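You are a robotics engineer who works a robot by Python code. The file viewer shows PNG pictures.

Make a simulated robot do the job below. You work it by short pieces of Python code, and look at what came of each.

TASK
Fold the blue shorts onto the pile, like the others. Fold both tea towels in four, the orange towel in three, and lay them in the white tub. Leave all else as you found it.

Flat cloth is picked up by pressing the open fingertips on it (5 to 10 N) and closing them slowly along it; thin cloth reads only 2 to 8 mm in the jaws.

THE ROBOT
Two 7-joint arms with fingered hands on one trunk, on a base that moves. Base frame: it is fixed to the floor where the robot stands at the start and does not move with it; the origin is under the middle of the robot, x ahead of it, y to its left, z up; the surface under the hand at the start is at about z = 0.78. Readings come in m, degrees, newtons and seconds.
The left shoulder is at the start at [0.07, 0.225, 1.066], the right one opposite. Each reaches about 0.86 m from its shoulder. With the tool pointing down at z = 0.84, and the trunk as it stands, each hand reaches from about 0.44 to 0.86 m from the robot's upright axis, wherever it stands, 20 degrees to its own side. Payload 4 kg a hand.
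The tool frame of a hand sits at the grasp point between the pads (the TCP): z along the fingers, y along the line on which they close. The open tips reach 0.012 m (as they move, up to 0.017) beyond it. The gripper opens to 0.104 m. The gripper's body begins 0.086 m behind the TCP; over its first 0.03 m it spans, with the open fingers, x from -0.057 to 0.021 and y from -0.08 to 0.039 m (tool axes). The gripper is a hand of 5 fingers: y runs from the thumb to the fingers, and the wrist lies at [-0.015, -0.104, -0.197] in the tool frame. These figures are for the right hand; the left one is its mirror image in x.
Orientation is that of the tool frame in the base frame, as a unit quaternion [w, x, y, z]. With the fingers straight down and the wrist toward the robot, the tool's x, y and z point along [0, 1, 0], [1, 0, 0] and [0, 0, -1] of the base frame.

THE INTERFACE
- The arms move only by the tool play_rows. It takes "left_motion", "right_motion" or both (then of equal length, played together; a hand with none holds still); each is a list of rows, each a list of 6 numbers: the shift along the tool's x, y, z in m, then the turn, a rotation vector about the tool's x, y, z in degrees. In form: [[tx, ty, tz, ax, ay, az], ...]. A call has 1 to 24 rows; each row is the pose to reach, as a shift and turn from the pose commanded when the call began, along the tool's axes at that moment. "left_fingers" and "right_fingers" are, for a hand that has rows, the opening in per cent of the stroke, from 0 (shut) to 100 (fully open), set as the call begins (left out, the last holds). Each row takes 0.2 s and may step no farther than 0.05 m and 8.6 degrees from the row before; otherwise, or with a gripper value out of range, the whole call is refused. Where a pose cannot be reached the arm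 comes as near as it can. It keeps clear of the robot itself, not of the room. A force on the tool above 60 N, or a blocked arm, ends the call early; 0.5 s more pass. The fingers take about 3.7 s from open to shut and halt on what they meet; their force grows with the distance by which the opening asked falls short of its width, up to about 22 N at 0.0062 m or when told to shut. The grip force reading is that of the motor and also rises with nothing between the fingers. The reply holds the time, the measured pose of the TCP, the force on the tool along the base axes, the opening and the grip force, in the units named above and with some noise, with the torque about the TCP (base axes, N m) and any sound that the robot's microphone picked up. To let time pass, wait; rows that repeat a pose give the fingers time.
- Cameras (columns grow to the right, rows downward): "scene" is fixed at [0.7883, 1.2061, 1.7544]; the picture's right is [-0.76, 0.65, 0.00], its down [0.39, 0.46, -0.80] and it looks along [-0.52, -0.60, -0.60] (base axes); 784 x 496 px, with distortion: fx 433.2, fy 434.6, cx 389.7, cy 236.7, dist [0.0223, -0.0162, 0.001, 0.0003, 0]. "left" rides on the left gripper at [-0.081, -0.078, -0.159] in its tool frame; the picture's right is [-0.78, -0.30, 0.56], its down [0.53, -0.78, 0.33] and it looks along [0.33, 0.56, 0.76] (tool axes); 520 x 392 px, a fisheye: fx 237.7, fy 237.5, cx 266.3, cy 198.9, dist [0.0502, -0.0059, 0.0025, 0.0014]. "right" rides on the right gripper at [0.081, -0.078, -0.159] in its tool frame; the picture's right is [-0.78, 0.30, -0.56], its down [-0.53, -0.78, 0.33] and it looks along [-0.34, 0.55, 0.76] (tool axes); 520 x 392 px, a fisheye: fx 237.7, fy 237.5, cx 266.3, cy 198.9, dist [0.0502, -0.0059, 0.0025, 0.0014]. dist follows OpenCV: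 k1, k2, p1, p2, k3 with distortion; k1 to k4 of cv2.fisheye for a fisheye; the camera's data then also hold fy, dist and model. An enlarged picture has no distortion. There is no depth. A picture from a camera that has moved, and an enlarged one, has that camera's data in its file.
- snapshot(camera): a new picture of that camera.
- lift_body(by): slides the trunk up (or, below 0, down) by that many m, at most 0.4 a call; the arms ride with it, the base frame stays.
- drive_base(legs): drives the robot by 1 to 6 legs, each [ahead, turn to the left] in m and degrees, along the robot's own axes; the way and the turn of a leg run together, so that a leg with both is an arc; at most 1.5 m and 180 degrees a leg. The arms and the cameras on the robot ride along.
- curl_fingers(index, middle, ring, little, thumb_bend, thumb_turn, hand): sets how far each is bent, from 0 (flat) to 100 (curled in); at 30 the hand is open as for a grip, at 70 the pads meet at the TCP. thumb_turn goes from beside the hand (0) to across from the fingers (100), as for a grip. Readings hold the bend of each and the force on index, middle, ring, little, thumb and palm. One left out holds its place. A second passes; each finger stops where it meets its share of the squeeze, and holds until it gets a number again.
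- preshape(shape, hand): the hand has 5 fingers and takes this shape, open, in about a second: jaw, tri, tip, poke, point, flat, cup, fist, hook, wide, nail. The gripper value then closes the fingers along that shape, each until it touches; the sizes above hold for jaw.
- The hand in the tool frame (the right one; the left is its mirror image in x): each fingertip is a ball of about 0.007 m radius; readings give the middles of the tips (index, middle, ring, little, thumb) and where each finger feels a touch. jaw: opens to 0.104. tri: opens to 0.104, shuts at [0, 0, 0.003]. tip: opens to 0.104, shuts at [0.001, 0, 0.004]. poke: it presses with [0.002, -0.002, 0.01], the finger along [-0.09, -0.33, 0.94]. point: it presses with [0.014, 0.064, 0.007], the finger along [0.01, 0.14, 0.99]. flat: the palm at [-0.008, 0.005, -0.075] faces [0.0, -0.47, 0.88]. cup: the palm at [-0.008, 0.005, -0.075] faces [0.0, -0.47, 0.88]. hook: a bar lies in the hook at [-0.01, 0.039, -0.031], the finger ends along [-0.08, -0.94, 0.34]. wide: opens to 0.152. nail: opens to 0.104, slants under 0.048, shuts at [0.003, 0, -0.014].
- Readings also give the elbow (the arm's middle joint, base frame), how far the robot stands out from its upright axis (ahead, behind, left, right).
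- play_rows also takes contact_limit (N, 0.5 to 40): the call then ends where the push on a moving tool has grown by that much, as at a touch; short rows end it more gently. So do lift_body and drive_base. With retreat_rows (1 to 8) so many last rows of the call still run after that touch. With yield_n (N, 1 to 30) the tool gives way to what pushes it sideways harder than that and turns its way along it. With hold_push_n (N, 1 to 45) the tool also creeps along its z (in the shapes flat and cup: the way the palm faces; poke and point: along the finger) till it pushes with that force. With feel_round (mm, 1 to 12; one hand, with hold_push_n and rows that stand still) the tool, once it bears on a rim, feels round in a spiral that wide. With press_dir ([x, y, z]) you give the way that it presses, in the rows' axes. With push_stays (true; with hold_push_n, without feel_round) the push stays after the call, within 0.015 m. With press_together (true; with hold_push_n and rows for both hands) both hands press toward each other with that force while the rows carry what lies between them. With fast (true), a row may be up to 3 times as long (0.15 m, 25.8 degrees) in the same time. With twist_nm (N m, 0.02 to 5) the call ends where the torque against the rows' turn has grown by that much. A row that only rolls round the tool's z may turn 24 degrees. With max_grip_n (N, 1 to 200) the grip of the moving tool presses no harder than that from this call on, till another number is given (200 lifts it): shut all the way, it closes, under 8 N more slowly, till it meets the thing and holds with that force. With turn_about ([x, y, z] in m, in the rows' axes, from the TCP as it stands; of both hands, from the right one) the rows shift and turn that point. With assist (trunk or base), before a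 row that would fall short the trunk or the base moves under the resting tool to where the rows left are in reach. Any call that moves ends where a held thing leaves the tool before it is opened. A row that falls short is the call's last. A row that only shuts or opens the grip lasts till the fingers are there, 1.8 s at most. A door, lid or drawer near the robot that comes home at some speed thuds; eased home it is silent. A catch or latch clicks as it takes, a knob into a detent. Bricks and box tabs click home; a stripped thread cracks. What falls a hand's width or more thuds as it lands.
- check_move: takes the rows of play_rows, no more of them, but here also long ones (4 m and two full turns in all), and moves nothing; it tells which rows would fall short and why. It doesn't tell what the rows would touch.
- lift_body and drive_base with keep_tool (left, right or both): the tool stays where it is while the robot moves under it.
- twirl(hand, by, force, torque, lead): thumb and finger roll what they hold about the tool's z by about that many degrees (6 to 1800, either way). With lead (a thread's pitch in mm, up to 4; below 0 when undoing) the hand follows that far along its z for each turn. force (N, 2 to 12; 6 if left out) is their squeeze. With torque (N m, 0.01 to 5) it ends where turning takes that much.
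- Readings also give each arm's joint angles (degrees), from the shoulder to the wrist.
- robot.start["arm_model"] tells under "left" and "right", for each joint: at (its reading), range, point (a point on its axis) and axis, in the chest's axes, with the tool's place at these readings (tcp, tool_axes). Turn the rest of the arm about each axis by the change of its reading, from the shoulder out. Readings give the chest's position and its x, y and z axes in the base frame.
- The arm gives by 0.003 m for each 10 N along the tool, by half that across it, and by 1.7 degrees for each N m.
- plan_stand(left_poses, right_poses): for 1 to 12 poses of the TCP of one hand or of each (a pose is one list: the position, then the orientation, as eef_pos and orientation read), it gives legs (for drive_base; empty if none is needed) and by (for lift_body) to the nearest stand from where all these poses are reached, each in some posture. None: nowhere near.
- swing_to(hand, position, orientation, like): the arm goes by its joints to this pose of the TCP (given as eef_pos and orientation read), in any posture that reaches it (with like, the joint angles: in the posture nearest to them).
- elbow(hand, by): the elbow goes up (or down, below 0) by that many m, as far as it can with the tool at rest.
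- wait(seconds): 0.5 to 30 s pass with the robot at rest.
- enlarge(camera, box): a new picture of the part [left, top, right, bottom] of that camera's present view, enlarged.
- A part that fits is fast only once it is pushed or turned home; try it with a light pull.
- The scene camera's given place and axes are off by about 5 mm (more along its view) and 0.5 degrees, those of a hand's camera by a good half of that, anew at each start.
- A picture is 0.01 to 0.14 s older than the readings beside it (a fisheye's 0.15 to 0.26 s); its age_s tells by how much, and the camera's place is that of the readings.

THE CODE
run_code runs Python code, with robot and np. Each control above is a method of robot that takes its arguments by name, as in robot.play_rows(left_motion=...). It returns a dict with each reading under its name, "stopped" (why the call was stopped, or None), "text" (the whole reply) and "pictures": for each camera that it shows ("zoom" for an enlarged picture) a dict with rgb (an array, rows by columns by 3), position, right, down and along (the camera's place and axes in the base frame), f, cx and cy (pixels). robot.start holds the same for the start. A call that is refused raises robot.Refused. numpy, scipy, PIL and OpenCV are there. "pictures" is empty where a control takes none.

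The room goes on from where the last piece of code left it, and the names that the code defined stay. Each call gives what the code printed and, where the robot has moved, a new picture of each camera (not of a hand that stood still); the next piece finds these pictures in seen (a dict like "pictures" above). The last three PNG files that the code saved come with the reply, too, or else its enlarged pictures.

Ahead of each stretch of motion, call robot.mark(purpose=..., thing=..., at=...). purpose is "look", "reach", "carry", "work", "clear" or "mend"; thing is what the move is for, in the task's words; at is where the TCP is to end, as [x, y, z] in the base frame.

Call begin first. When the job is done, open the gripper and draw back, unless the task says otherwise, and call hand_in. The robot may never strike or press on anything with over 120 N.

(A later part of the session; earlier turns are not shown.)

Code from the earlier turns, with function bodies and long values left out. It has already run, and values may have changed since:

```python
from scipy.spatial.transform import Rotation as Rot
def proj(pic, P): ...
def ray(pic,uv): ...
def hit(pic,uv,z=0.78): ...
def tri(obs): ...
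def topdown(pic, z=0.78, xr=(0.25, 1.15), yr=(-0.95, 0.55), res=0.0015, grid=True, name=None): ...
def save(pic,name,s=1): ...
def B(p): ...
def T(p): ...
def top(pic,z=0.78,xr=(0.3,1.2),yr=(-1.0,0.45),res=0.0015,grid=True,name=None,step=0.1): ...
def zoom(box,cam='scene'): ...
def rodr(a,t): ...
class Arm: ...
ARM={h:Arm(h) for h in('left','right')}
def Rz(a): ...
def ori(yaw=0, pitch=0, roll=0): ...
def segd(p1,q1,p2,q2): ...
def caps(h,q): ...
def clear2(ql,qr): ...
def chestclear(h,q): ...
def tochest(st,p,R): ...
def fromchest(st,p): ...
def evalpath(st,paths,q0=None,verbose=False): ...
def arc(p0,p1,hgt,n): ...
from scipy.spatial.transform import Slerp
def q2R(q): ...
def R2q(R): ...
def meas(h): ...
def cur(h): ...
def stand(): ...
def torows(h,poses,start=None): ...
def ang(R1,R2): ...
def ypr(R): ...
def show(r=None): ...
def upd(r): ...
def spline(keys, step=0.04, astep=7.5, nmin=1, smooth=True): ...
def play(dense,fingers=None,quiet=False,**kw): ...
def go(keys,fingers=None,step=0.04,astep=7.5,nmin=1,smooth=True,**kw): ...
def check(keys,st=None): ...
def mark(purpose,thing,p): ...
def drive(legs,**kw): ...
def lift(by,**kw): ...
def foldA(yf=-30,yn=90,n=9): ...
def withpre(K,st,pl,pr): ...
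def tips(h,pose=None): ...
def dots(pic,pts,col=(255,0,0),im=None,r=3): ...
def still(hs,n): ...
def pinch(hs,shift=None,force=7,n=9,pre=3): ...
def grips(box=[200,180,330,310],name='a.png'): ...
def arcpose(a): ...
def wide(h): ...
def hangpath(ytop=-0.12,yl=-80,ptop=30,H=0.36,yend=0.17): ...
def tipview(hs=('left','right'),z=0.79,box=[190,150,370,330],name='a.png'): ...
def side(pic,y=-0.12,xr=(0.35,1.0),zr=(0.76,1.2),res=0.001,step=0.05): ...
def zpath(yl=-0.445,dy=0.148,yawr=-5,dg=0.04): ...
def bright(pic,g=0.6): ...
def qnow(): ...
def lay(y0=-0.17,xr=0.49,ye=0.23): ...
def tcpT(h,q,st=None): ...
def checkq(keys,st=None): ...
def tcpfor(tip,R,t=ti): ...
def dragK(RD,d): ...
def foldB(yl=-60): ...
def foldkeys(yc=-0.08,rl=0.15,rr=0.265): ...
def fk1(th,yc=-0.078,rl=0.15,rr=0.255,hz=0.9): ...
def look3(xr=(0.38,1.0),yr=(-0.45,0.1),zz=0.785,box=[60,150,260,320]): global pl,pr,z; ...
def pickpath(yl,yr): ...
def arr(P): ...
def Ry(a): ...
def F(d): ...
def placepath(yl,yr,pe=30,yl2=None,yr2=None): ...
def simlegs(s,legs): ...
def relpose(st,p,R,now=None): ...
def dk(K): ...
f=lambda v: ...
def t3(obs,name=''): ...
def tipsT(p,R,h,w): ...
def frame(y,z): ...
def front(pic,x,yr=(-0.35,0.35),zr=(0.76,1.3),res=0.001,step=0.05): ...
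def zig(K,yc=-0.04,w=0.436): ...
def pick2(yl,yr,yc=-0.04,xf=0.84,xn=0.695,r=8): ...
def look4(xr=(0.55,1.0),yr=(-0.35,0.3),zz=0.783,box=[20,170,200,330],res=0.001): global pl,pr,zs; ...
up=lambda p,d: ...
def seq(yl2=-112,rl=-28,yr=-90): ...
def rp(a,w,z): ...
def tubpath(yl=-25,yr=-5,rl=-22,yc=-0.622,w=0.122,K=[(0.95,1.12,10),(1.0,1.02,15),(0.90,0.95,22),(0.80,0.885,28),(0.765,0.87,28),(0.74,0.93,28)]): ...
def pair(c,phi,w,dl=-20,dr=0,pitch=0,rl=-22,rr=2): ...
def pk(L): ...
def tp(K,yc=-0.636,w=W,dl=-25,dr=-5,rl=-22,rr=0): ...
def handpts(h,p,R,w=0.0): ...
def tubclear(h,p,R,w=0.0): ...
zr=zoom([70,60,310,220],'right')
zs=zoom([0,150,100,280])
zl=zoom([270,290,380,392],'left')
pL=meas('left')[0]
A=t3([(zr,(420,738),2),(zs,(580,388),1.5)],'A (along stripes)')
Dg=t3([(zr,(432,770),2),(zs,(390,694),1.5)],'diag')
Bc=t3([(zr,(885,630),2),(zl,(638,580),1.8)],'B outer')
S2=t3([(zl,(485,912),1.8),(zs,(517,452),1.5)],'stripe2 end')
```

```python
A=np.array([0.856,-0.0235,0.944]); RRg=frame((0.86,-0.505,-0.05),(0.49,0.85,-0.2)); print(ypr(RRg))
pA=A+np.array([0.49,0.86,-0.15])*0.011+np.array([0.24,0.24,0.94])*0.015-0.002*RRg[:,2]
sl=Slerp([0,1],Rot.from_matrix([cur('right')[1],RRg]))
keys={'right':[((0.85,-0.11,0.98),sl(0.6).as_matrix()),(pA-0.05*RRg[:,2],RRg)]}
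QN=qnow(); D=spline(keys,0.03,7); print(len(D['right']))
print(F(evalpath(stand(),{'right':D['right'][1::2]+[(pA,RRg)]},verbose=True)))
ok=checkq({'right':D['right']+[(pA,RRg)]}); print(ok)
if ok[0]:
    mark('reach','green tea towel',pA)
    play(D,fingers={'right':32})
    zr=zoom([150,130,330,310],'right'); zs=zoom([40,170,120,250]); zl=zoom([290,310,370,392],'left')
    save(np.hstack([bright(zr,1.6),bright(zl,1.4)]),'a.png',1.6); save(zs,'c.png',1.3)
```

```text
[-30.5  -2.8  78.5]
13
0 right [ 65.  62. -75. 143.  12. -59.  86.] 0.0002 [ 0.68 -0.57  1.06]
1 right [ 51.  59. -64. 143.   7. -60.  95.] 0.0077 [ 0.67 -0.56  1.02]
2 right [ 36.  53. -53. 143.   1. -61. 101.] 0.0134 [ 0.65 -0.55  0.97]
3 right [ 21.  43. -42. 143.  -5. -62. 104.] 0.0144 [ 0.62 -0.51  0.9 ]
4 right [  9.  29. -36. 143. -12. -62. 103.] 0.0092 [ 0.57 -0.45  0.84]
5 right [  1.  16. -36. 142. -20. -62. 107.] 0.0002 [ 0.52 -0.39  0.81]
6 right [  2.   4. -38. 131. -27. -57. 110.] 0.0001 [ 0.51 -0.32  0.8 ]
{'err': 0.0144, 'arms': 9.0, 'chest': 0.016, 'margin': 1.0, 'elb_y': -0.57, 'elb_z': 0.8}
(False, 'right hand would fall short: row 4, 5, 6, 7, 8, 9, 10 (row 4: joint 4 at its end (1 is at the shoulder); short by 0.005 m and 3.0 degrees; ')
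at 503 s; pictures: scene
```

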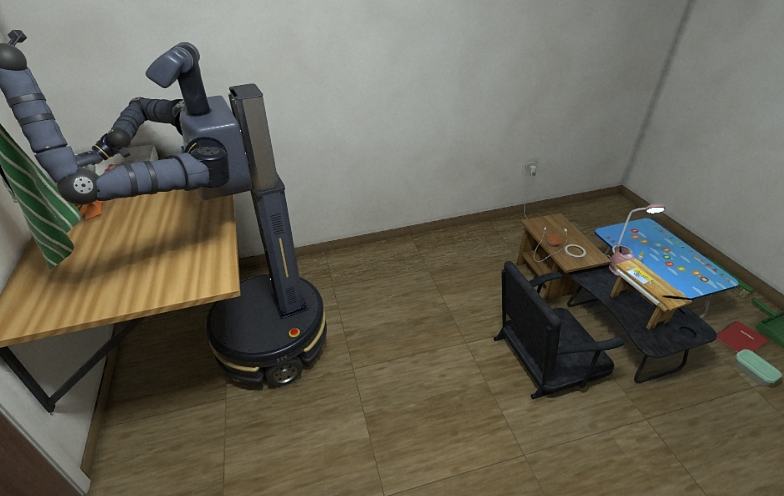

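```python
for yw,rl in ((-30,50),(-22,50),(-20,40),(-15,55)):
    RRg=ori(yw,0,rl); pA=A+np.array([0.49,0.86,-0.15])*0.014+np.array([0.24,0.24,0.94])*0.014-0.002*RRg[:,2]
    sl=Slerp([0,1],Rot.from_matrix([cur('right')[1],RRg]))
    pre=pA-0.05*np.array([0.49,0.86,-0.25])
    keys={'right':[((0.87,-0.11,0.985),sl(0.6).as_matrix()),(pre,RRg)]}
    D=spline(keys,0.03,7)
    print(yw,rl,F(evalpath(stand(),{'right':D['right']+[(pA,RRg)]})),checkq({'right':D['right']+[(pA,RRg)]}))
```

```text
-30 50 {'err': 0.0002, 'arms': 9.0, 'chest': 0.017, 'margin': 1.0, 'elb_y': -0.56, 'elb_z': 0.83} (True, '')
-22 50 {'err': 0.0002, 'arms': 9.0, 'chest': 0.052, 'margin': 2.0, 'elb_y': -0.56, 'elb_z': 0.86} (True, '')
-20 40 {'err': 0.0002, 'arms': 9.0, 'chest': 0.073, 'margin': 3.0, 'elb_y': -0.56, 'elb_z': 0.93} (True, '')
-15 55 {'err': 0.0002, 'arms': 9.0, 'chest': 0.069, 'margin': 3.0, 'elb_y': -0.56, 'elb_z': 0.86} (True, '')
at 503 s; pictures: scene
```

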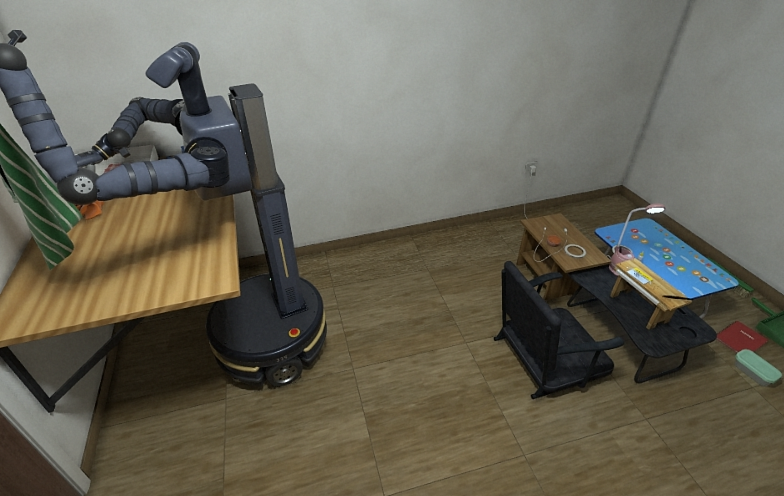

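```python
RRg=ori(-20,0,40); pA=A+np.array([0.49,0.86,-0.15])*0.014+np.array([0.24,0.24,0.94])*0.014-0.002*RRg[:,2]
sl=Slerp([0,1],Rot.from_matrix([cur('right')[1],RRg])); pre=pA-0.05*np.array([0.49,0.86,-0.25])
keys={'right':[((0.87,-0.11,0.985),sl(0.6).as_matrix()),(pre,RRg)]}
mark('reach','green tea towel',pA)
go(keys,fingers={'right':32},step=0.03,astep=7)
zr=zoom([150,160,330,340],'right'); zs=zoom([40,170,120,250]); zl=zoom([290,310,370,392],'left')
save(np.hstack([bright(zr,1.6),bright(zl,1.4)]),'a.png',1.6); save(zs,'c.png',1.3)
```

```text
left p [0.9309 0.0301 1.3687] ypr [ -8.1  25.1 -27.8] F [-0.8 -1.  -3.4] w 0.0 gf 22.3 ff [0.0, 0.0, 0.0, 0.1, 0.0, 0.1] q [99, 18, -27, 84, 64, -92, 42] elb [0.72 0.27 1.19]
right p [ 0.8415 -0.0532  0.9679] ypr [-20.   -0.1  39.8] F [ 0.9 -0.1  1.3] w 0.0337 gf 0.0 ff [0.1, 0.0, 0.0, 0.0, 0.0, 0.1] q [68, 33, -73, 138, 28, -99, 130] elb [ 0.77 -0.44  1.02]
stand [ 0.384 -0.1    8.019  1.127] t 505.7
at 506 s; pictures: scene, right, a.png, c.png
```

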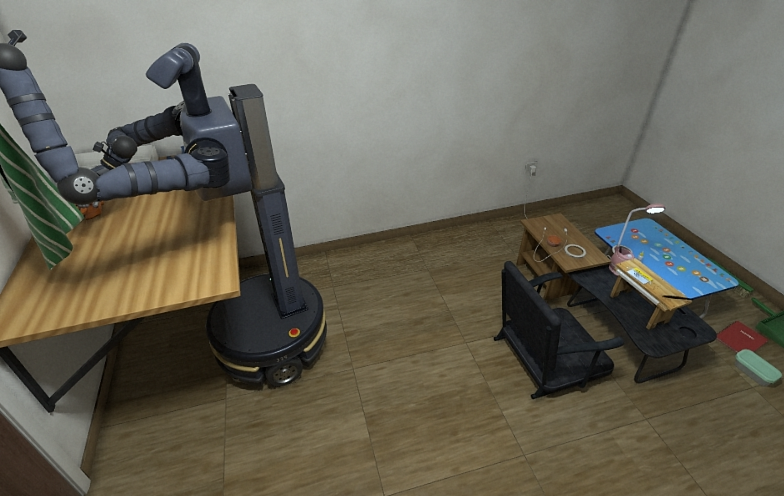

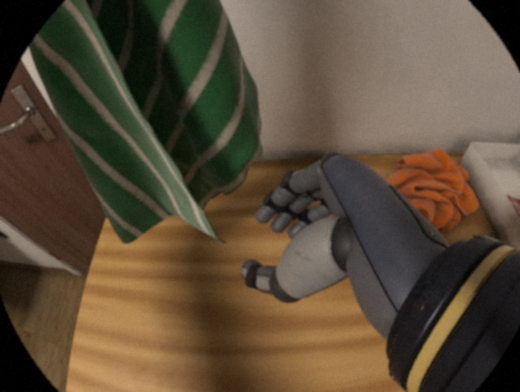

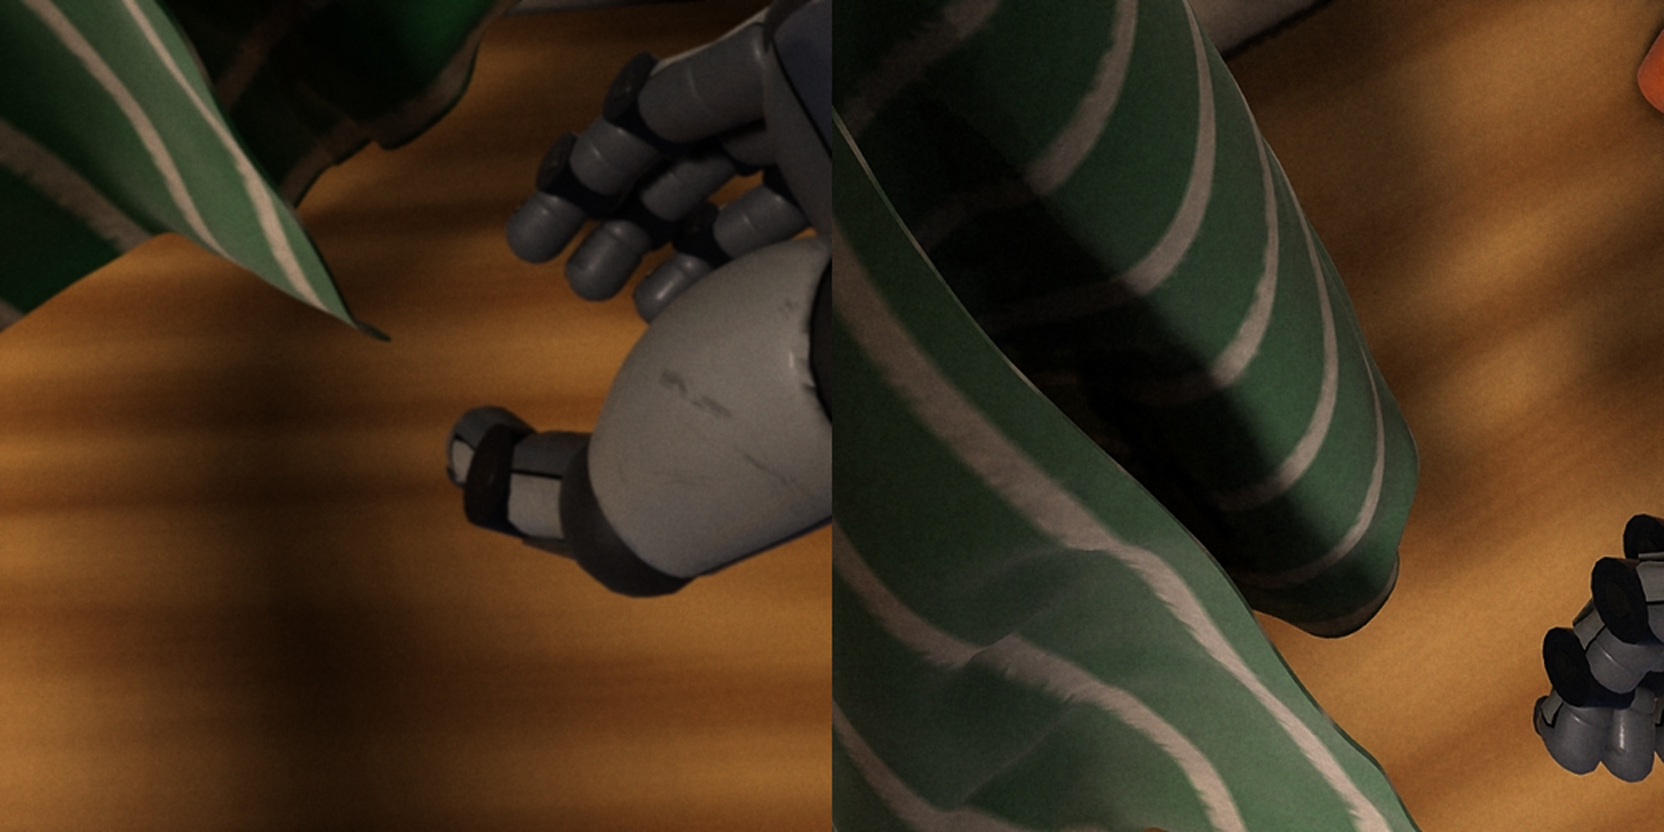

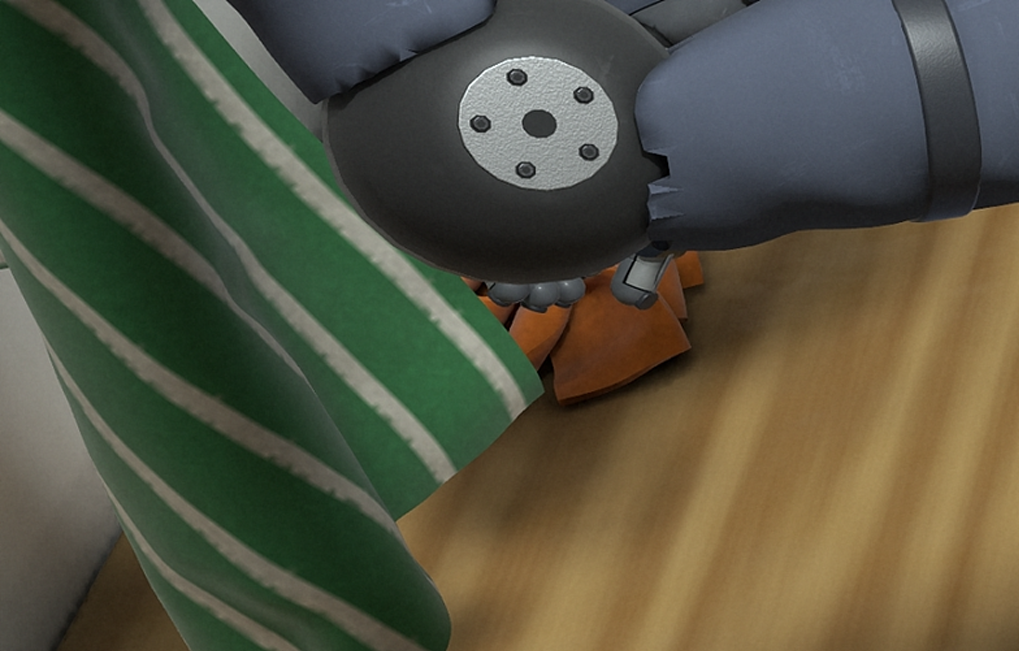

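```python
A2=t3([(zr,(389,340),1.6),(zs,(543,390),1.3)],'A'); S1=t3([(zr,(325,307),1.6),(zs,(520,412),1.3)],'S1')
pA2=A2+np.array([0.45,0.88,-0.1])*0.012+np.array([0.24,0.24,0.94])*0.012-0.002*RRg[:,2]; print(pA,pA2)
go({'right':[(pA2,RRg)]},step=0.018,quiet=True)
a=zoom([200,190,310,300],'right')
play(still(['right'],5),fingers={'right':0})
save(np.hstack([bright(a,1.6),bright(zoom([200,190,310,300],'right'),1.6)]),'a.png',1.4); save(zoom([55,195,105,240]),'c.png',1.2)
```

```text
A [ 0.8528 -0.0179  0.9436] [0.0028 0.0028]
S1 [ 0.8596 -0.0026  0.9453] [0.0048 0.0048]
[ 0.8658 -0.0093  0.9566] [ 0.8606 -0.0056  0.9552]
left p [0.9309 0.0303 1.3687] ypr [ -8.1  25.1 -27.8] F [ 1.9 -0.5 -4.1] w 0.0 gf 22.2 ff [0.0, 0.0, 0.0, 0.0, 0.0, 0.0] q [99, 18, -27, 84, 64, -92, 42] elb [0.72 0.27 1.19]
right p [ 0.8607 -0.0058  0.9544] ypr [-19.8   0.   39.8] F [-0.  -0.4  1.6] w 0.0 gf 22.1 ff [0.0, 0.1, 0.0, 0.0, 0.0, 0.1] q [68, 25, -76, 128, 24, -97, 130] elb [ 0.79 -0.39  1.02]
stand [ 0.384 -0.1    8.019  1.128] t 509.9
at 510 s; pictures: scene, right, a.png, c.png
```

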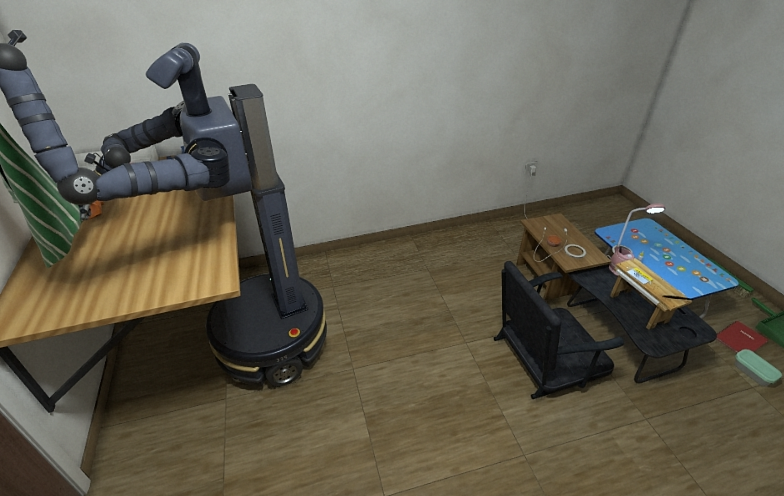

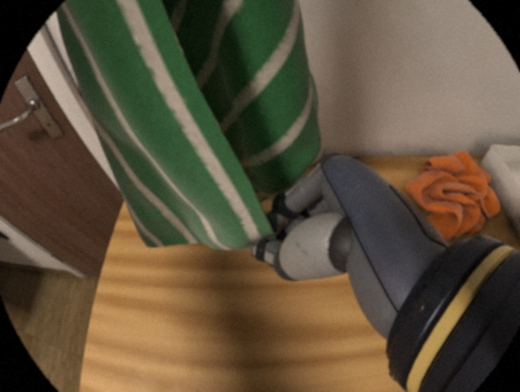

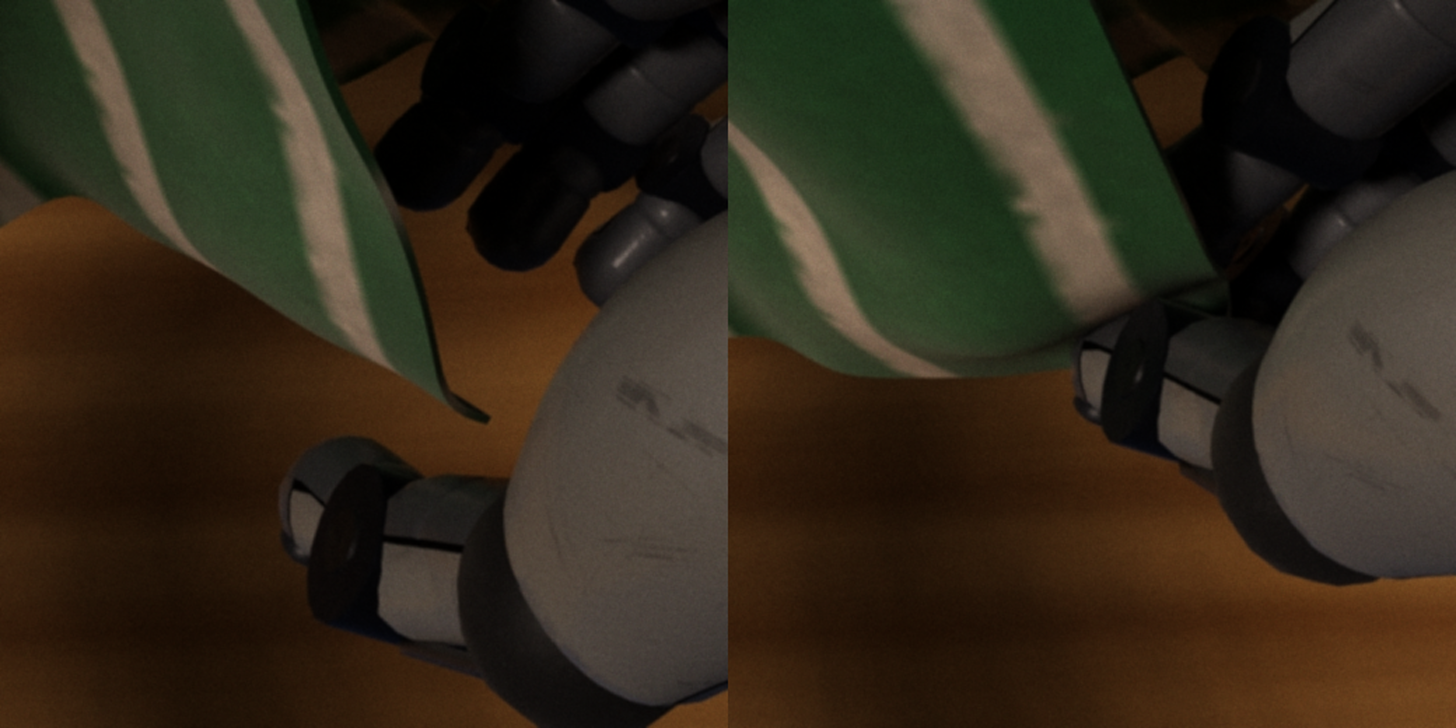

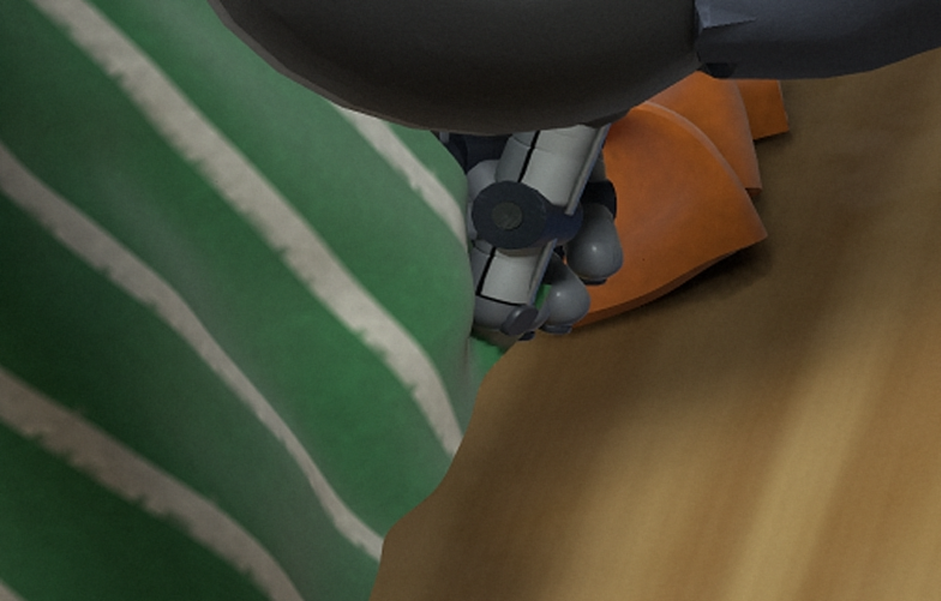

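```python
print(stand())
print(cur('left'),cur('right'))
p=robot.snapshot(camera='scene')['pictures']['scene']
save(p,'s.png',2)
```

```text
(np.float64(0.3838097986369283), np.float64(-0.10000424226141882), np.float64(8.01934031315498), np.float64(1.1276))
(array([0.93, 0.03, 1.37]), array([[ 0.3194,  0.8975,  0.3042],
       [ 0.8467, -0.1261, -0.5168],
       [-0.4255,  0.4226, -0.8002]])) (array([ 0.8606, -0.0056,  0.9552]), array([[ 0.262 ,  0.9397,  0.2198],
       [ 0.7198, -0.342 ,  0.604 ],
       [ 0.6428,  0.    , -0.766 ]]))
at 510 s; pictures: s.png
```

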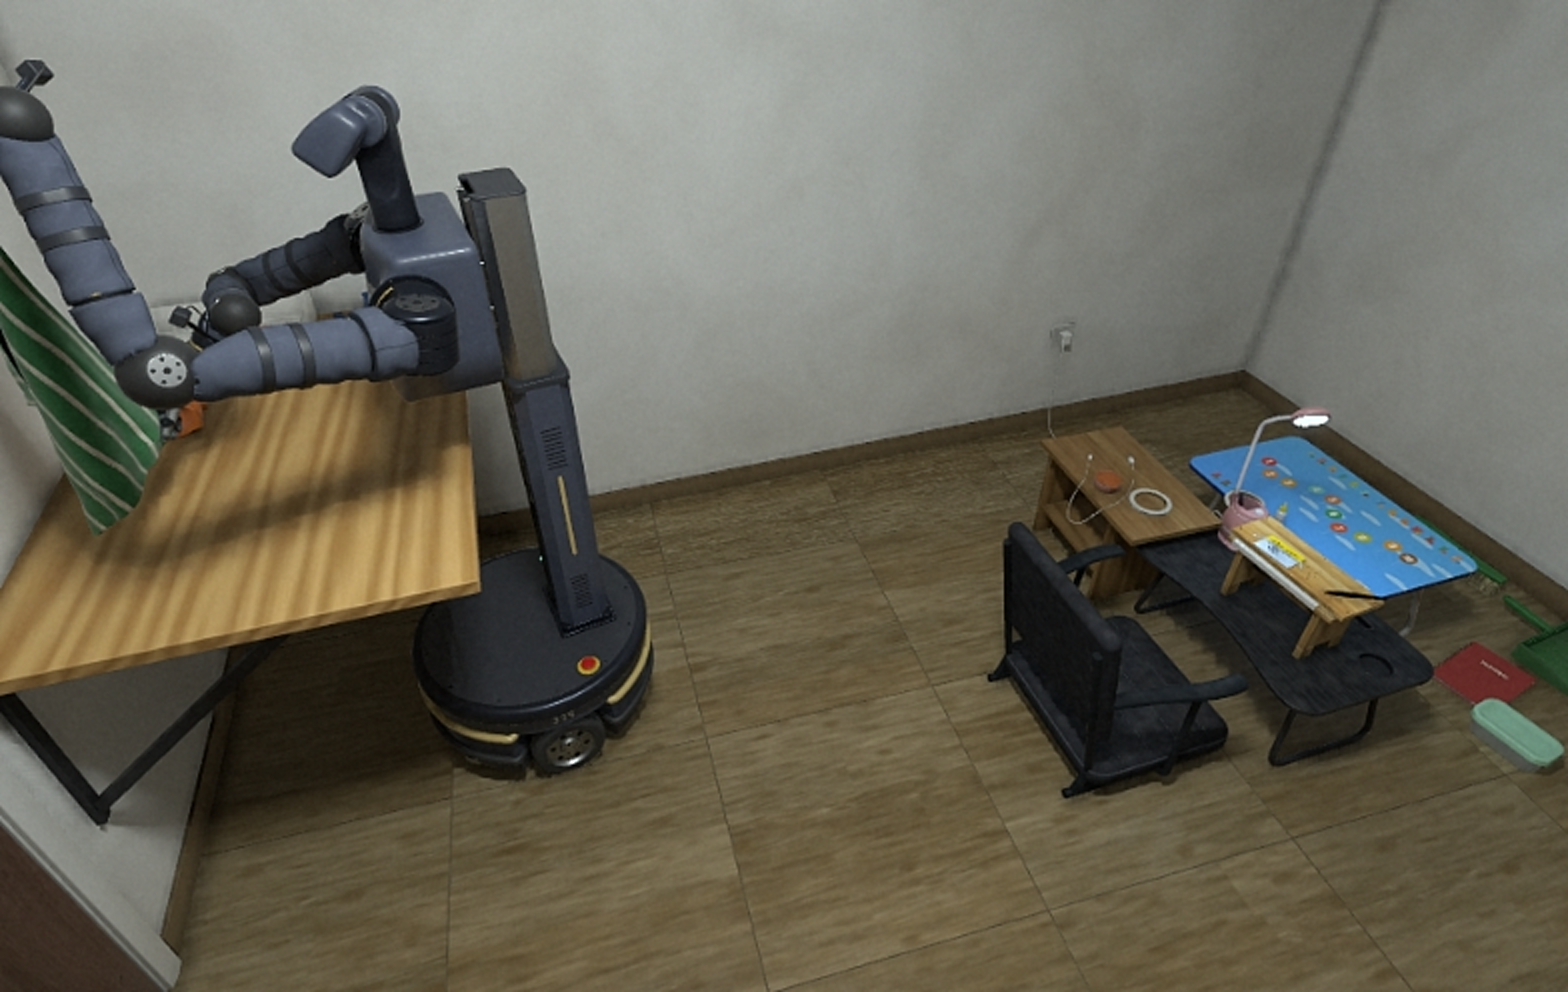

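```python
QN=qnow(); print(QN)
st0=stand()
def zg(K,c0,phi,w):
    # K: (s along phi, z, pitch, yaw, roll); c0 = point on the centre line where s=0
    out={'left':[],'right':[]}
    for s,z,p,yw,r in K:
        for h,sg in (('left',1),('right',-1)):
            P=np.array([c0[0],c0[1],0])+Rz(phi)@np.array([s,sg*w/2,z])
            out[h].append((P,ori(phi-sg*yw,p,-sg*r)))
    return out
# s relative to the free edge end point
KZ=[(0.03,1.19,32,10,20),(-0.055,1.165,30,10,20),(-0.003,1.13,30,10,20),(0.10,1.04,32,10,20),(0.222,0.928,35,10,20),(0.175,0.916,36,10,20),(0.11,0.88,38,10,20),(0.052,0.838,40,10,20),(0.014,0.809,40,10,20),(0,0.804,40,10,20)]
for hd,phi,c0 in [(8,8,(0.80,-0.02)),(8,15,(0.80,-0.03)),(8,22,(0.79,-0.03)),(8,28,(0.79,-0.05)),(22,22,(0.80,-0.02)),(18,22,(0.80,-0.02)),(22,22,(0.78,-0.02))]:
    st=(st0[0],st0[1],hd,st0[3])
    K=zg(KZ,c0,phi,0.42)
    print(hd,phi,c0,F(evalpath(st,K)))
```

```text
{'left': array([ 98.7,  17.9, -27.3,  84.3,  64.2, -92.3,  41.6]), 'right': array([ 68. ,  24.7, -75.8, 128.2,  24.2, -96.9, 129.8])}
8 8 (0.8, -0.02) {'err': 0.0242, 'arms': 0.346, 'chest': 0.087, 'margin': 1.0, 'elb_y': -0.63, 'elb_z': 1.04}
8 15 (0.8, -0.03) {'err': 0.0403, 'arms': 0.346, 'chest': 0.093, 'margin': 1.0, 'elb_y': -0.64, 'elb_z': 1.06}
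8 22 (0.79, -0.03) {'err': 0.0182, 'arms': 0.346, 'chest': 0.104, 'margin': 1.0, 'elb_y': -0.61, 'elb_z': 1.13}
8 28 (0.79, -0.05) {'err': 0.0385, 'arms': 0.346, 'chest': 0.098, 'margin': 1.0, 'elb_y': -0.6, 'elb_z': 1.14}
22 22 (0.8, -0.02) {'err': 0.0381, 'arms': 0.346, 'chest': 0.085, 'margin': 1.0, 'elb_y': -0.61, 'elb_z': 1.07}
18 22 (0.8, -0.02) {'err': 0.0451, 'arms': 0.346, 'chest': 0.086, 'margin': 1.0, 'elb_y': -0.62, 'elb_z': 1.1}
22 22 (0.78, -0.02) {'err': 0.0463, 'arms': 0.346, 'chest': 0.082, 'margin': 1.0, 'elb_y': -0.61, 'elb_z': 1.1}
at 510 s; pictures: none, as the robot has not moved
```

```python
st=st0
K=zg(KZ,(0.80,-0.02),8,0.42)
print(evalpath(st,K,verbose=True))
print(checkq(K))
print({h:(ARM[h].lo,ARM[h].hi) for h in ARM})
```

```text
0 left [ 50.  60.   1. 133.  76. -80.  44.] 0.0001 [0.52 0.44 1.04]
0 right [ 89.  77. -49. 136.  76. -59.  59.] 0.0001 [ 0.62 -0.62  1.14]
1 left [ 27.  71.  28. 143.  91. -78.  48.] 0.0102 [0.44 0.45 1.05]
1 right [ 88.  87. -41. 143.  92. -61.  57.] 0.0243 [ 0.56 -0.63  1.14]
2 left [ 19.  70.  20. 142.  78. -67.  46.] 0.0002 [0.43 0.45 1.03]
2 right [ 77.  85. -46. 143.  75. -52.  60.] 0.0106 [ 0.57 -0.63  1.13]
3 left [ 21.  63.  -6. 129.  59. -50.  37.] 0.0001 [0.45 0.43 0.99]
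3 right [ 61.  75. -56. 132.  44. -39.  65.] 0.0001 [ 0.62 -0.61  1.09]
4 left [ 29.  48. -25. 102.  56. -32.  17.] 0.0 [0.51 0.39 0.94]
4 right [ 52.  57. -61. 104.  29. -22.  60.] 0.0 [ 0.68 -0.56  1.02]
5 left [ 18.  52. -20. 111.  50. -29.  23.] 0.0 [0.47 0.4  0.94]
5 right [ 39.  61. -52. 113.  19. -24.  66.] 0.0 [ 0.64 -0.57  1.  ]
6 left [ -2.  54. -11. 120.  40. -21.  28.] 0.0001 [0.4  0.4  0.93]
6 right [ 15.  62. -37. 123.   0. -22.  75.] 0.0001 [ 0.58 -0.59  0.97]
7 left [-20.  51.  -5. 124.  33. -11.  27.] 0.0001 [0.33 0.38 0.92]
7 right [-10.  57. -22. 126. -17. -17.  79.] 0.0001 [ 0.51 -0.58  0.94]
8 left [-30.  49.  -3. 124.  30.  -5.  25.] 0.0001 [0.3  0.37 0.93]
8 right [-23.  50. -14. 127. -24. -12.  77.] 0.0001 [ 0.45 -0.57  0.92]
9 left [-33.  48.  -1. 125.  29.  -3.  24.] 0.0001 [0.29 0.36 0.93]
9 right [-27.  48. -12. 128. -24. -10.  74.] 0.0001 [ 0.44 -0.57  0.92]
{'err': np.float64(0.0243), 'arms': np.float64(0.346), 'chest': np.float64(0.087), 'margin': np.float64(1.0), 'elb_y': np.float64(-0.63), 'elb_z': np.float64(0.92)}
(False, 'left hand would fall short: row 2 (row 2: joint 4 at its end (1 is at the shoulder); short by 0.011 m and 0.0 degrees; another posture of  | right hand would fall short: row 2, 3 (row 2: joint 4 at its end (1 is at the shoulder); short by 0.035 m and 1.0 degrees; another posture ')
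{'left': (array([ -66.,  -23., -147.,    2., -164., -115., -172.]), array([170., 147., 147., 144., 164., 115., 172.])), 'right': (array([ -66.,  -23., -147.,    2., -164., -115., -172.]), array([170., 147., 147., 144., 164., 115., 172.]))}
at 510 s; pictures: scene
```

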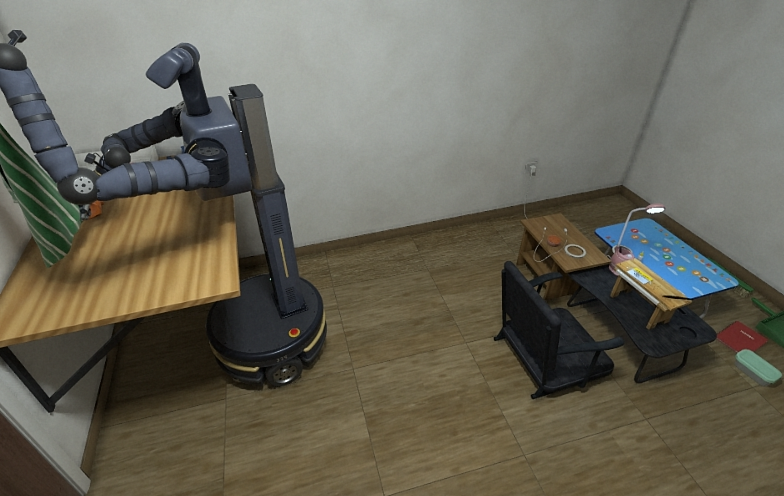

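```python
def KZf(p0,back=0.045):
    return [(0.03,1.19,p0+4,10,20),(-back,1.165,p0,10,20),(0.0,1.13,p0+3,10,20),(0.10,1.04,28,10,20),(0.222,0.928,35,10,20),(0.175,0.916,36,10,20),(0.11,0.88,38,10,20),(0.052,0.838,40,10,20),(0.014,0.809,40,10,20),(0,0.804,40,10,20)]
for hd,phi,c0 in [(8,8,(0.81,-0.0)),(8,15,(0.80,-0.01)),(8,20,(0.79,-0.02)),(8,26,(0.78,-0.03)),(22,22,(0.79,0.0)),(22,22,(0.78,-0.02))]:
  for p0 in (10,18):
    st=(st0[0],st0[1],hd,st0[3])
    K=zg(KZf(p0),c0,phi,0.42)
    print(hd,phi,c0,p0,F(evalpath(st,K)), 'rev R',K['right'][4][0].round(3),'L',K['left'][4][0].round(3))
```

```text
8 8 (0.81, -0.0) 10 {'err': 0.0002, 'arms': 0.346, 'chest': 0.097, 'margin': 10.0, 'elb_y': -0.59, 'elb_z': 0.91} rev R [ 1.059 -0.177  0.928] L [1.001 0.239 0.928]
8 8 (0.81, -0.0) 18 {'err': 0.0002, 'arms': 0.346, 'chest': 0.097, 'margin': 4.0, 'elb_y': -0.61, 'elb_z': 0.91} rev R [ 1.059 -0.177  0.928] L [1.001 0.239 0.928]
8 15 (0.8, -0.01) 10 {'err': 0.0002, 'arms': 0.346, 'chest': 0.09, 'margin': 6.0, 'elb_y': -0.6, 'elb_z': 0.93} rev R [ 1.069 -0.155  0.928] L [0.96  0.25  0.928]
8 15 (0.8, -0.01) 18 {'err': 0.0005, 'arms': 0.346, 'chest': 0.09, 'margin': 1.0, 'elb_y': -0.61, 'elb_z': 0.91} rev R [ 1.069 -0.155  0.928] L [0.96  0.25  0.928]
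8 20 (0.79, -0.02) 10 {'err': 0.0068, 'arms': 0.346, 'chest': 0.056, 'margin': 1.0, 'elb_y': -0.6, 'elb_z': 0.95} rev R [ 1.07  -0.141  0.928] L [0.927 0.253 0.928]
8 20 (0.79, -0.02) 18 {'err': 0.0215, 'arms': 0.346, 'chest': 0.093, 'margin': 1.0, 'elb_y': -0.62, 'elb_z': 1.13} rev R [ 1.07  -0.141  0.928] L [0.927 0.253 0.928]
8 26 (0.78, -0.03) 10 {'err': 0.0205, 'arms': 0.346, 'chest': 0.091, 'margin': 1.0, 'elb_y': -0.6, 'elb_z': 1.14} rev R [ 1.072 -0.121  0.928] L [0.887 0.256 0.928]
8 26 (0.78, -0.03) 18 {'err': 0.0407, 'arms': 0.346, 'chest': 0.092, 'margin': 1.0, 'elb_y': -0.62, 'elb_z': 1.14} rev R [ 1.072 -0.121  0.928] L [0.887 0.256 0.928]
22 22 (0.79, 0.0) 10 {'err': 0.0002, 'arms': 0.346, 'chest': 0.074, 'margin': 6.0, 'elb_y': -0.59, 'elb_z': 0.9} rev R [ 1.075 -0.112  0.928] L [0.917 0.278 0.928]
22 22 (0.79, 0.0) 18 {'err': 0.0006, 'arms': 0.346, 'chest': 0.074, 'margin': 1.0, 'elb_y': -0.6, 'elb_z': 0.9} rev R [ 1.075 -0.112  0.928] L [0.917 0.278 0.928]
22 22 (0.78, -0.02) 10 {'err': 0.0002, 'arms': 0.346, 'chest': 0.059, 'margin': 3.0, 'elb_y': -0.6, 'elb_z': 0.91} rev R [ 1.065 -0.132  0.928] L [0.907 0.258 0.928]
22 22 (0.78, -0.02) 18 {'err': 0.0116, 'arms': 0.346, 'chest': 0.085, 'margin': 1.0, 'elb_y': -0.61, 'elb_z': 1.1} rev R [ 1.065 -0.132  0.928] L [0.907 0.258 0.928]
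at 510 s; pictures: none, as the robot has not moved
```

```python
for c0 in [(0.81,-0.04),(0.815,-0.05)]:
    K=zg(KZf(12),c0,8,0.42); print(c0,F(evalpath(st0,K)),K['right'][4][0].round(3))
    cs=np.array([c0[0],c0[1],0])+Rz(8)@np.array([0.087,0,0])
    K1={h:v for h,v in K.items()}
    qs={h:ARM[h].ik(*tochest(st0,*K[h][-1]),QN[h],200,mid=0.1)[0] for h in K}
    for hd in (8,0,-6,-12,-18,-24):
        st=(st0[0],st0[1],hd,st0[3])
        L=[pair((cs[0],cs[1],z),-82,0.13,dl=-13,dr=0,rl=-26,rr=2) for z in (0.87,0.80,0.85,0.92,1.0)]+[pair((cs[0]+0.01,cs[1]-0.03,1.07),-70,0.13),pair((cs[0]+0.02,cs[1]-0.06,1.12),-50,0.13)]
        print('  ',hd,F(evalpath(st,pk(L),q0=qs)))
```

```text
(0.81, -0.04) {'err': 0.0002, 'arms': 0.346, 'chest': 0.107, 'margin': 10.0, 'elb_y': -0.62, 'elb_z': 0.92} [ 1.059 -0.217  0.928]
   8 {'err': 0.1103, 'arms': 0.032, 'chest': -0.047, 'margin': 1.0, 'elb_y': -0.17, 'elb_z': 0.83}
   0 {'err': 0.1155, 'arms': 0.07, 'chest': -0.049, 'margin': 1.0, 'elb_y': -0.19, 'elb_z': 0.84}
   -6 {'err': 0.1194, 'arms': 0.093, 'chest': -0.052, 'margin': 1.0, 'elb_y': -0.2, 'elb_z': 0.84}
   -12 {'err': 0.1231, 'arms': 0.092, 'chest': -0.051, 'margin': 1.0, 'elb_y': -0.22, 'elb_z': 0.85}
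   -18 {'err': 0.0433, 'arms': 0.043, 'chest': 0.016, 'margin': 1.0, 'elb_y': -0.29, 'elb_z': 1.04}
   -24 {'err': 0.0704, 'arms': 0.072, 'chest': 0.015, 'margin': 1.0, 'elb_y': -0.32, 'elb_z': 1.07}
(0.815, -0.05) {'err': 0.0002, 'arms': 0.346, 'chest': 0.105, 'margin': 10.0, 'elb_y': -0.62, 'elb_z': 0.91} [ 1.064 -0.227  0.928]
   8 {'err': 0.1064, 'arms': 0.03, 'chest': -0.047, 'margin': 1.0, 'elb_y': -0.17, 'elb_z': 0.83}
   0 {'err': 0.1116, 'arms': 0.063, 'chest': -0.05, 'margin': 1.0, 'elb_y': -0.19, 'elb_z': 0.84}
   -6 {'err': 0.1156, 'arms': 0.089, 'chest': -0.052, 'margin': 1.0, 'elb_y': -0.21, 'elb_z': 0.84}
   -12 {'err': 0.1194, 'arms': 0.089, 'chest': -0.05, 'margin': 1.0, 'elb_y': -0.22, 'elb_z': 0.85}
   -18 {'err': 0.037, 'arms': 0.039, 'chest': 0.017, 'margin': 1.0, 'elb_y': -0.29, 'elb_z': 1.04}
   -24 {'err': 0.0643, 'arms': 0.066, 'chest': 0.015, 'margin': 1.0, 'elb_y': -0.32, 'elb_z': 1.03}
at 510 s; pictures: none, as the robot has not moved
```

```python
def dens(start,keys,step=0.04,astep=10):
    out={h:[] for h in keys}; n=len(next(iter(keys.values())))
    prev={h:start[h] for h in keys}
    for i in range(n):
        m=int(np.ceil(max(max(np.linalg.norm(np.array(keys[h][i][0])-prev[h][0])/step,ang(keys[h][i][1],prev[h][1])/astep) for h in keys)+1e-6))
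        for h in keys:
            p1,R1=np.array(keys[h][i][0],float),keys[h][i][1]; p0,R0=prev[h]
            sl=Slerp([0,1],Rot.from_matrix([R0,R1]))
            for j in range(1,m+1): out[h].append((p0+(p1-p0)*j/m,sl(j/m).as_matrix()))
            prev[h]=(p1,R1)
    return out
def runq(st,paths,q0):
    qs={h:q0[h].copy() for h in q0}
    for h in paths:
        for p,R in paths[h]: qs[h],e=ARM[h].ik(*tochest(st,p,R),qs[h],30,mid=0.1)
    return qs
def fkT(st,h,q):
    p,R=ARM[h].fk(q)[:2]; return fromchest(st,p),Rz(st[2])@R
c0=(0.81,-0.04)
K=zg(KZf(12),c0,8,0.42)
D=dens({h:cur(h) for h in K},K); print(F(evalpath(st0,D)))
qz=runq(st0,D,QN); print({h:qz[h].round(0) for h in qz})
cs=np.array([c0[0],c0[1],0])+Rz(8)@np.array([0.087,0,0])
for hd,dx,dy in ((0,0,0),(-6,0,0),(-12,0,0),(-18,0,0),(-24,0,0)):
    st=(st0[0]+dx,st0[1]+dy,hd,st0[3])
    s={h:fkT(st,h,qz[h]) for h in qz}
    s={h:(s[h][0]+np.array([0,0,0.08]),s[h][1]) for h in s}
    L=[pair((cs[0],cs[1],z),-82,0.13,dl=-13,dr=0,rl=-26,rr=2) for z in (0.87,0.80,0.85,0.92,1.0)]+[pair((cs[0]+0.01,cs[1]-0.03,1.07),-70,0.13),pair((cs[0]+0.02,cs[1]-0.06,1.12),-50,0.13)]
    D1=dens(s,pk(L[:1])); q1=runq(st,D1,qz)
    D2=dens({h:D1[h][-1] for h in D1},pk(L[1:]))
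    print('  ',hd,F(evalpath(st,D2,q0=q1)),{h:q1[h].round(0) for h in q1})
```

```text
{'err': 0.0002, 'arms': 0.195, 'chest': 0.101, 'margin': 7.0, 'elb_y': -0.62, 'elb_z': 0.92}
{'left': array([-29.,  48.,  -7., 126.,  -3.,  -6.,  55.]), 'right': array([-29.,  48.,  -7., 126.,  -3.,  -6.,  56.])}
   0 {'err': 0.0984, 'arms': 0.056, 'chest': -0.05, 'margin': 1.0, 'elb_y': -0.19, 'elb_z': 0.84} {'left': array([  74.,   10.,  -60.,   34.,  102., -101.,  -62.]), 'right': array([  14.,  -22.,  -42.,  100.,  -52., -114.,   95.])}
   -6 {'err': 0.1022, 'arms': 0.078, 'chest': -0.052, 'margin': 1.0, 'elb_y': -0.21, 'elb_z': 0.84} {'left': array([ 70.,  23., -60.,  49., 106., -99., -55.]), 'right': array([  17.,  -22.,  -48.,   96.,  -45., -114.,   99.])}
   -12 {'err': 0.1058, 'arms': 0.075, 'chest': -0.047, 'margin': 1.0, 'elb_y': -0.23, 'elb_z': 0.86} {'left': array([ 66.,  34., -58.,  59., 108., -97., -51.]), 'right': array([  22.,  -22.,  -54.,   92.,  -35., -114.,  104.])}
   -18 {'err': 0.043, 'arms': 0.044, 'chest': 0.014, 'margin': 1.0, 'elb_y': -0.29, 'elb_z': 1.06} {'left': array([ 83.,  48., -94.,  67., -46.,  82., 123.]), 'right': array([  84.,  -22.,  -94.,   76.,   71., -114.,  159.])}
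   -24 {'err': 0.0696, 'arms': 0.071, 'chest': 0.011, 'margin': 1.0, 'elb_y': -0.32, 'elb_z': 1.04} {'left': array([ 68.,  58., -71.,  73., -57.,  86., 129.]), 'right': array([  80.,  -22.,  -91.,   80.,   63., -114.,  155.])}
at 510 s; pictures: none, as the robot has not moved
```

```python
def pairm(c,phi,w,dl=0,dr=13,pitch=0,rl=-2,rr=26): return pair(c,phi,w,dl,dr,pitch,rl,rr)
for c0,ph in [((0.815,0.02),8),((0.82,0.03),0),((0.82,0.0),-4),((0.82,0.04),-6)]:
    K=zg(KZf(12),c0,ph,0.42)
    D=dens({h:cur(h) for h in K},K); print(c0,ph,F(evalpath(st0,D)),K['right'][4][0].round(3),K['left'][4][0].round(3))
    qz=runq(st0,D,QN)
    cs=np.array([c0[0],c0[1],0])+Rz(ph)@np.array([0.087,0,0])
    for hd in (8,14,20,26,32):
        st=(st0[0],st0[1],hd,st0[3])
        s={h:fkT(st,h,qz[h]) for h in qz}
        s={h:(s[h][0]+np.array([0,0,0.08]),s[h][1]) for h in s}
        L=[pairm((cs[0],cs[1],z),90+ph,0.13) for z in (0.87,0.80,0.85,0.92,1.0)]+[pairm((cs[0],cs[1],1.07),78+ph,0.13),pairm((cs[0],cs[1],1.12),58+ph,0.13)]
        D1=dens(s,pk(L[:1])); q1=runq(st,D1,qz)
        D2=dens({h:D1[h][-1] for h in D1},pk(L[1:]))
        print('  ',hd,F(evalpath(st,D2,q0=q1)),{h:q1[h].round(0) for h in q1})
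```

```text
(0.815, 0.02) 8 {'err': 0.0002, 'arms': 0.195, 'chest': 0.101, 'margin': 9.0, 'elb_y': -0.59, 'elb_z': 0.89} [ 1.064 -0.157  0.928] [1.006 0.259 0.928]
   8 {'err': 0.0719, 'arms': 0.022, 'chest': -0.048, 'margin': 1.0, 'elb_y': -0.2, 'elb_z': 0.84} {'left': array([  13.,  -22.,  -27.,  107.,  -62., -114.,   83.]), 'right': array([ 77., -10., -55.,  18.,  92., -98., -66.])}
   14 {'err': 0.076, 'arms': 0.032, 'chest': -0.05, 'margin': 1.0, 'elb_y': -0.15, 'elb_z': 0.84} {'left': array([  15.,  -22.,  -33.,  103.,  -57., -114.,   86.]), 'right': array([  82.,  -11.,  -54.,    3.,   93., -100.,  -75.])}
   20 {'err': 0.0801, 'arms': 0.037, 'chest': -0.052, 'margin': 1.0, 'elb_y': -0.16, 'elb_z': 0.84} {'left': array([  17.,  -22.,  -38.,   98.,  -52., -114.,   89.]), 'right': array([  76.,    4.,  -57.,   23.,   99., -100.,  -64.])}
   26 {'err': 0.0841, 'arms': 0.065, 'chest': -0.052, 'margin': 1.0, 'elb_y': -0.21, 'elb_z': 0.85} {'left': array([  20.,  -22.,  -44.,   94.,  -44., -114.,   93.]), 'right': array([ 72.,  19., -59.,  42., 105., -97., -55.])}
   32 {'err': 0.0875, 'arms': 0.062, 'chest': -0.046, 'margin': 1.0, 'elb_y': -0.23, 'elb_z': 0.87} {'left': array([  26.,  -22.,  -51.,   89.,  -34., -114.,   98.]), 'right': array([ 67.,  31., -57.,  54., 106., -95., -50.])}
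(0.82, 0.03) 0 {'err': 0.0002, 'arms': 0.201, 'chest': 0.077, 'margin': 3.0, 'elb_y': -0.58, 'elb_z': 0.86} [ 1.042 -0.18   0.928] [1.042 0.24  0.928]
   8 {'err': 0.0526, 'arms': 0.022, 'chest': -0.049, 'margin': 1.0, 'elb_y': -0.18, 'elb_z': 0.84} {'left': array([  15.,  -22.,  -26.,  107.,  -61., -114.,   75.]), 'right': array([ 81., -14., -55.,   3.,  94., -96., -69.])}
   14 {'err': 0.0568, 'arms': 0.038, 'chest': -0.052, 'margin': 1.0, 'elb_y': -0.17, 'elb_z': 0.84} {'left': array([  17.,  -22.,  -32.,  102.,  -56., -114.,   79.]), 'right': array([ 80.,  -6., -55.,   7.,  95., -97., -67.])}
   20 {'err': 0.061, 'arms': 0.053, 'chest': -0.052, 'margin': 1.0, 'elb_y': -0.22, 'elb_z': 0.85} {'left': array([  19.,  -22.,  -38.,   98.,  -50., -114.,   82.]), 'right': array([ 72.,  12., -57.,  36., 101., -95., -53.])}
   26 {'err': 0.0651, 'arms': 0.055, 'chest': -0.046, 'margin': 1.0, 'elb_y': -0.25, 'elb_z': 0.86} {'left': array([  23.,  -22.,  -44.,   94.,  -43., -114.,   86.]), 'right': array([ 69.,  25., -58.,  50., 105., -92., -47.])}
   32 {'err': 0.0685, 'arms': 0.053, 'chest': -0.046, 'margin': 1.0, 'elb_y': -0.26, 'elb_z': 0.87} {'left': array([  28.,  -22.,  -51.,   88.,  -32., -114.,   92.]), 'right': array([ 65.,  35., -54.,  60., 106., -91., -43.])}
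(0.82, 0.0) -4 {'err': 0.0073, 'arms': 0.203, 'chest': 0.065, 'margin': 1.0, 'elb_y': -0.6, 'elb_z': 0.86} [ 1.027 -0.225  0.928] [1.056 0.194 0.928]
   8 {'err': 0.0558, 'arms': 0.039, 'chest': -0.049, 'margin': 1.0, 'elb_y': -0.2, 'elb_z': 0.84} {'left': array([  14.,  -22.,  -31.,  106.,  -59., -114.,   77.]), 'right': array([ 80.,  -9., -55.,   7.,  95., -97., -67.])}
   14 {'err': 0.0599, 'arms': 0.053, 'chest': -0.052, 'margin': 1.0, 'elb_y': -0.25, 'elb_z': 0.84} {'left': array([  16.,  -22.,  -37.,  102.,  -54., -114.,   80.]), 'right': array([ 73.,  10., -58.,  36., 101., -95., -53.])}
   20 {'err': 0.064, 'arms': 0.056, 'chest': -0.052, 'margin': 1.0, 'elb_y': -0.28, 'elb_z': 0.85} {'left': array([  19.,  -22.,  -42.,   97.,  -48., -114.,   84.]), 'right': array([ 69.,  22., -58.,  50., 104., -92., -47.])}
   26 {'err': 0.068, 'arms': 0.058, 'chest': -0.046, 'margin': 1.0, 'elb_y': -0.3, 'elb_z': 0.86} {'left': array([  23.,  -22.,  -48.,   93.,  -40., -114.,   88.]), 'right': array([ 65.,  33., -56.,  60., 106., -90., -43.])}
   32 {'err': 0.0709, 'arms': 0.049, 'chest': -0.044, 'margin': 1.0, 'elb_y': -0.31, 'elb_z': 0.88} {'left': array([  31.,  -22.,  -56.,   87.,  -26., -114.,   95.]), 'right': array([ 60.,  43., -51.,  68., 107., -89., -40.])}
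(0.82, 0.04) -6 {'err': 0.0103, 'arms': 0.205, 'chest': 0.059, 'margin': 1.0, 'elb_y': -0.56, 'elb_z': 1.0} [ 1.019 -0.192  0.928] [1.063 0.226 0.928]
   8 {'err': 0.0377, 'arms': 0.025, 'chest': -0.05, 'margin': 1.0, 'elb_y': -0.18, 'elb_z': 0.84} {'left': array([  16.,  -22.,  -26.,  108.,  -61., -114.,   69.]), 'right': array([ 80., -11., -53.,   7.,  94., -93., -64.])}
   14 {'err': 0.042, 'arms': 0.041, 'chest': -0.052, 'margin': 1.0, 'elb_y': -0.21, 'elb_z': 0.84} {'left': array([  17.,  -22.,  -32.,  104.,  -56., -114.,   73.]), 'right': array([ 74.,   4., -57.,  30.,  99., -92., -52.])}
   20 {'err': 0.0461, 'arms': 0.044, 'chest': -0.052, 'margin': 1.0, 'elb_y': -0.25, 'elb_z': 0.85} {'left': array([  20.,  -22.,  -38.,   99.,  -50., -114.,   76.]), 'right': array([ 70.,  18., -58.,  46., 102., -90., -45.])}
   26 {'err': 0.0501, 'arms': 0.047, 'chest': -0.045, 'margin': 1.0, 'elb_y': -0.27, 'elb_z': 0.86} {'left': array([  23.,  -22.,  -44.,   95.,  -43., -114.,   80.]), 'right': array([ 66.,  29., -56.,  57., 104., -88., -40.])}
   32 {'err': 0.0536, 'arms': 0.047, 'chest': -0.046, 'margin': 1.0, 'elb_y': -0.29, 'elb_z': 0.87} {'left': array([  28.,  -22.,  -50.,   89.,  -33., -114.,   86.]), 'right': array([ 62.,  39., -53.,  66., 105., -86., -37.])}
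at 510 s; pictures: none, as the robot has not moved
```

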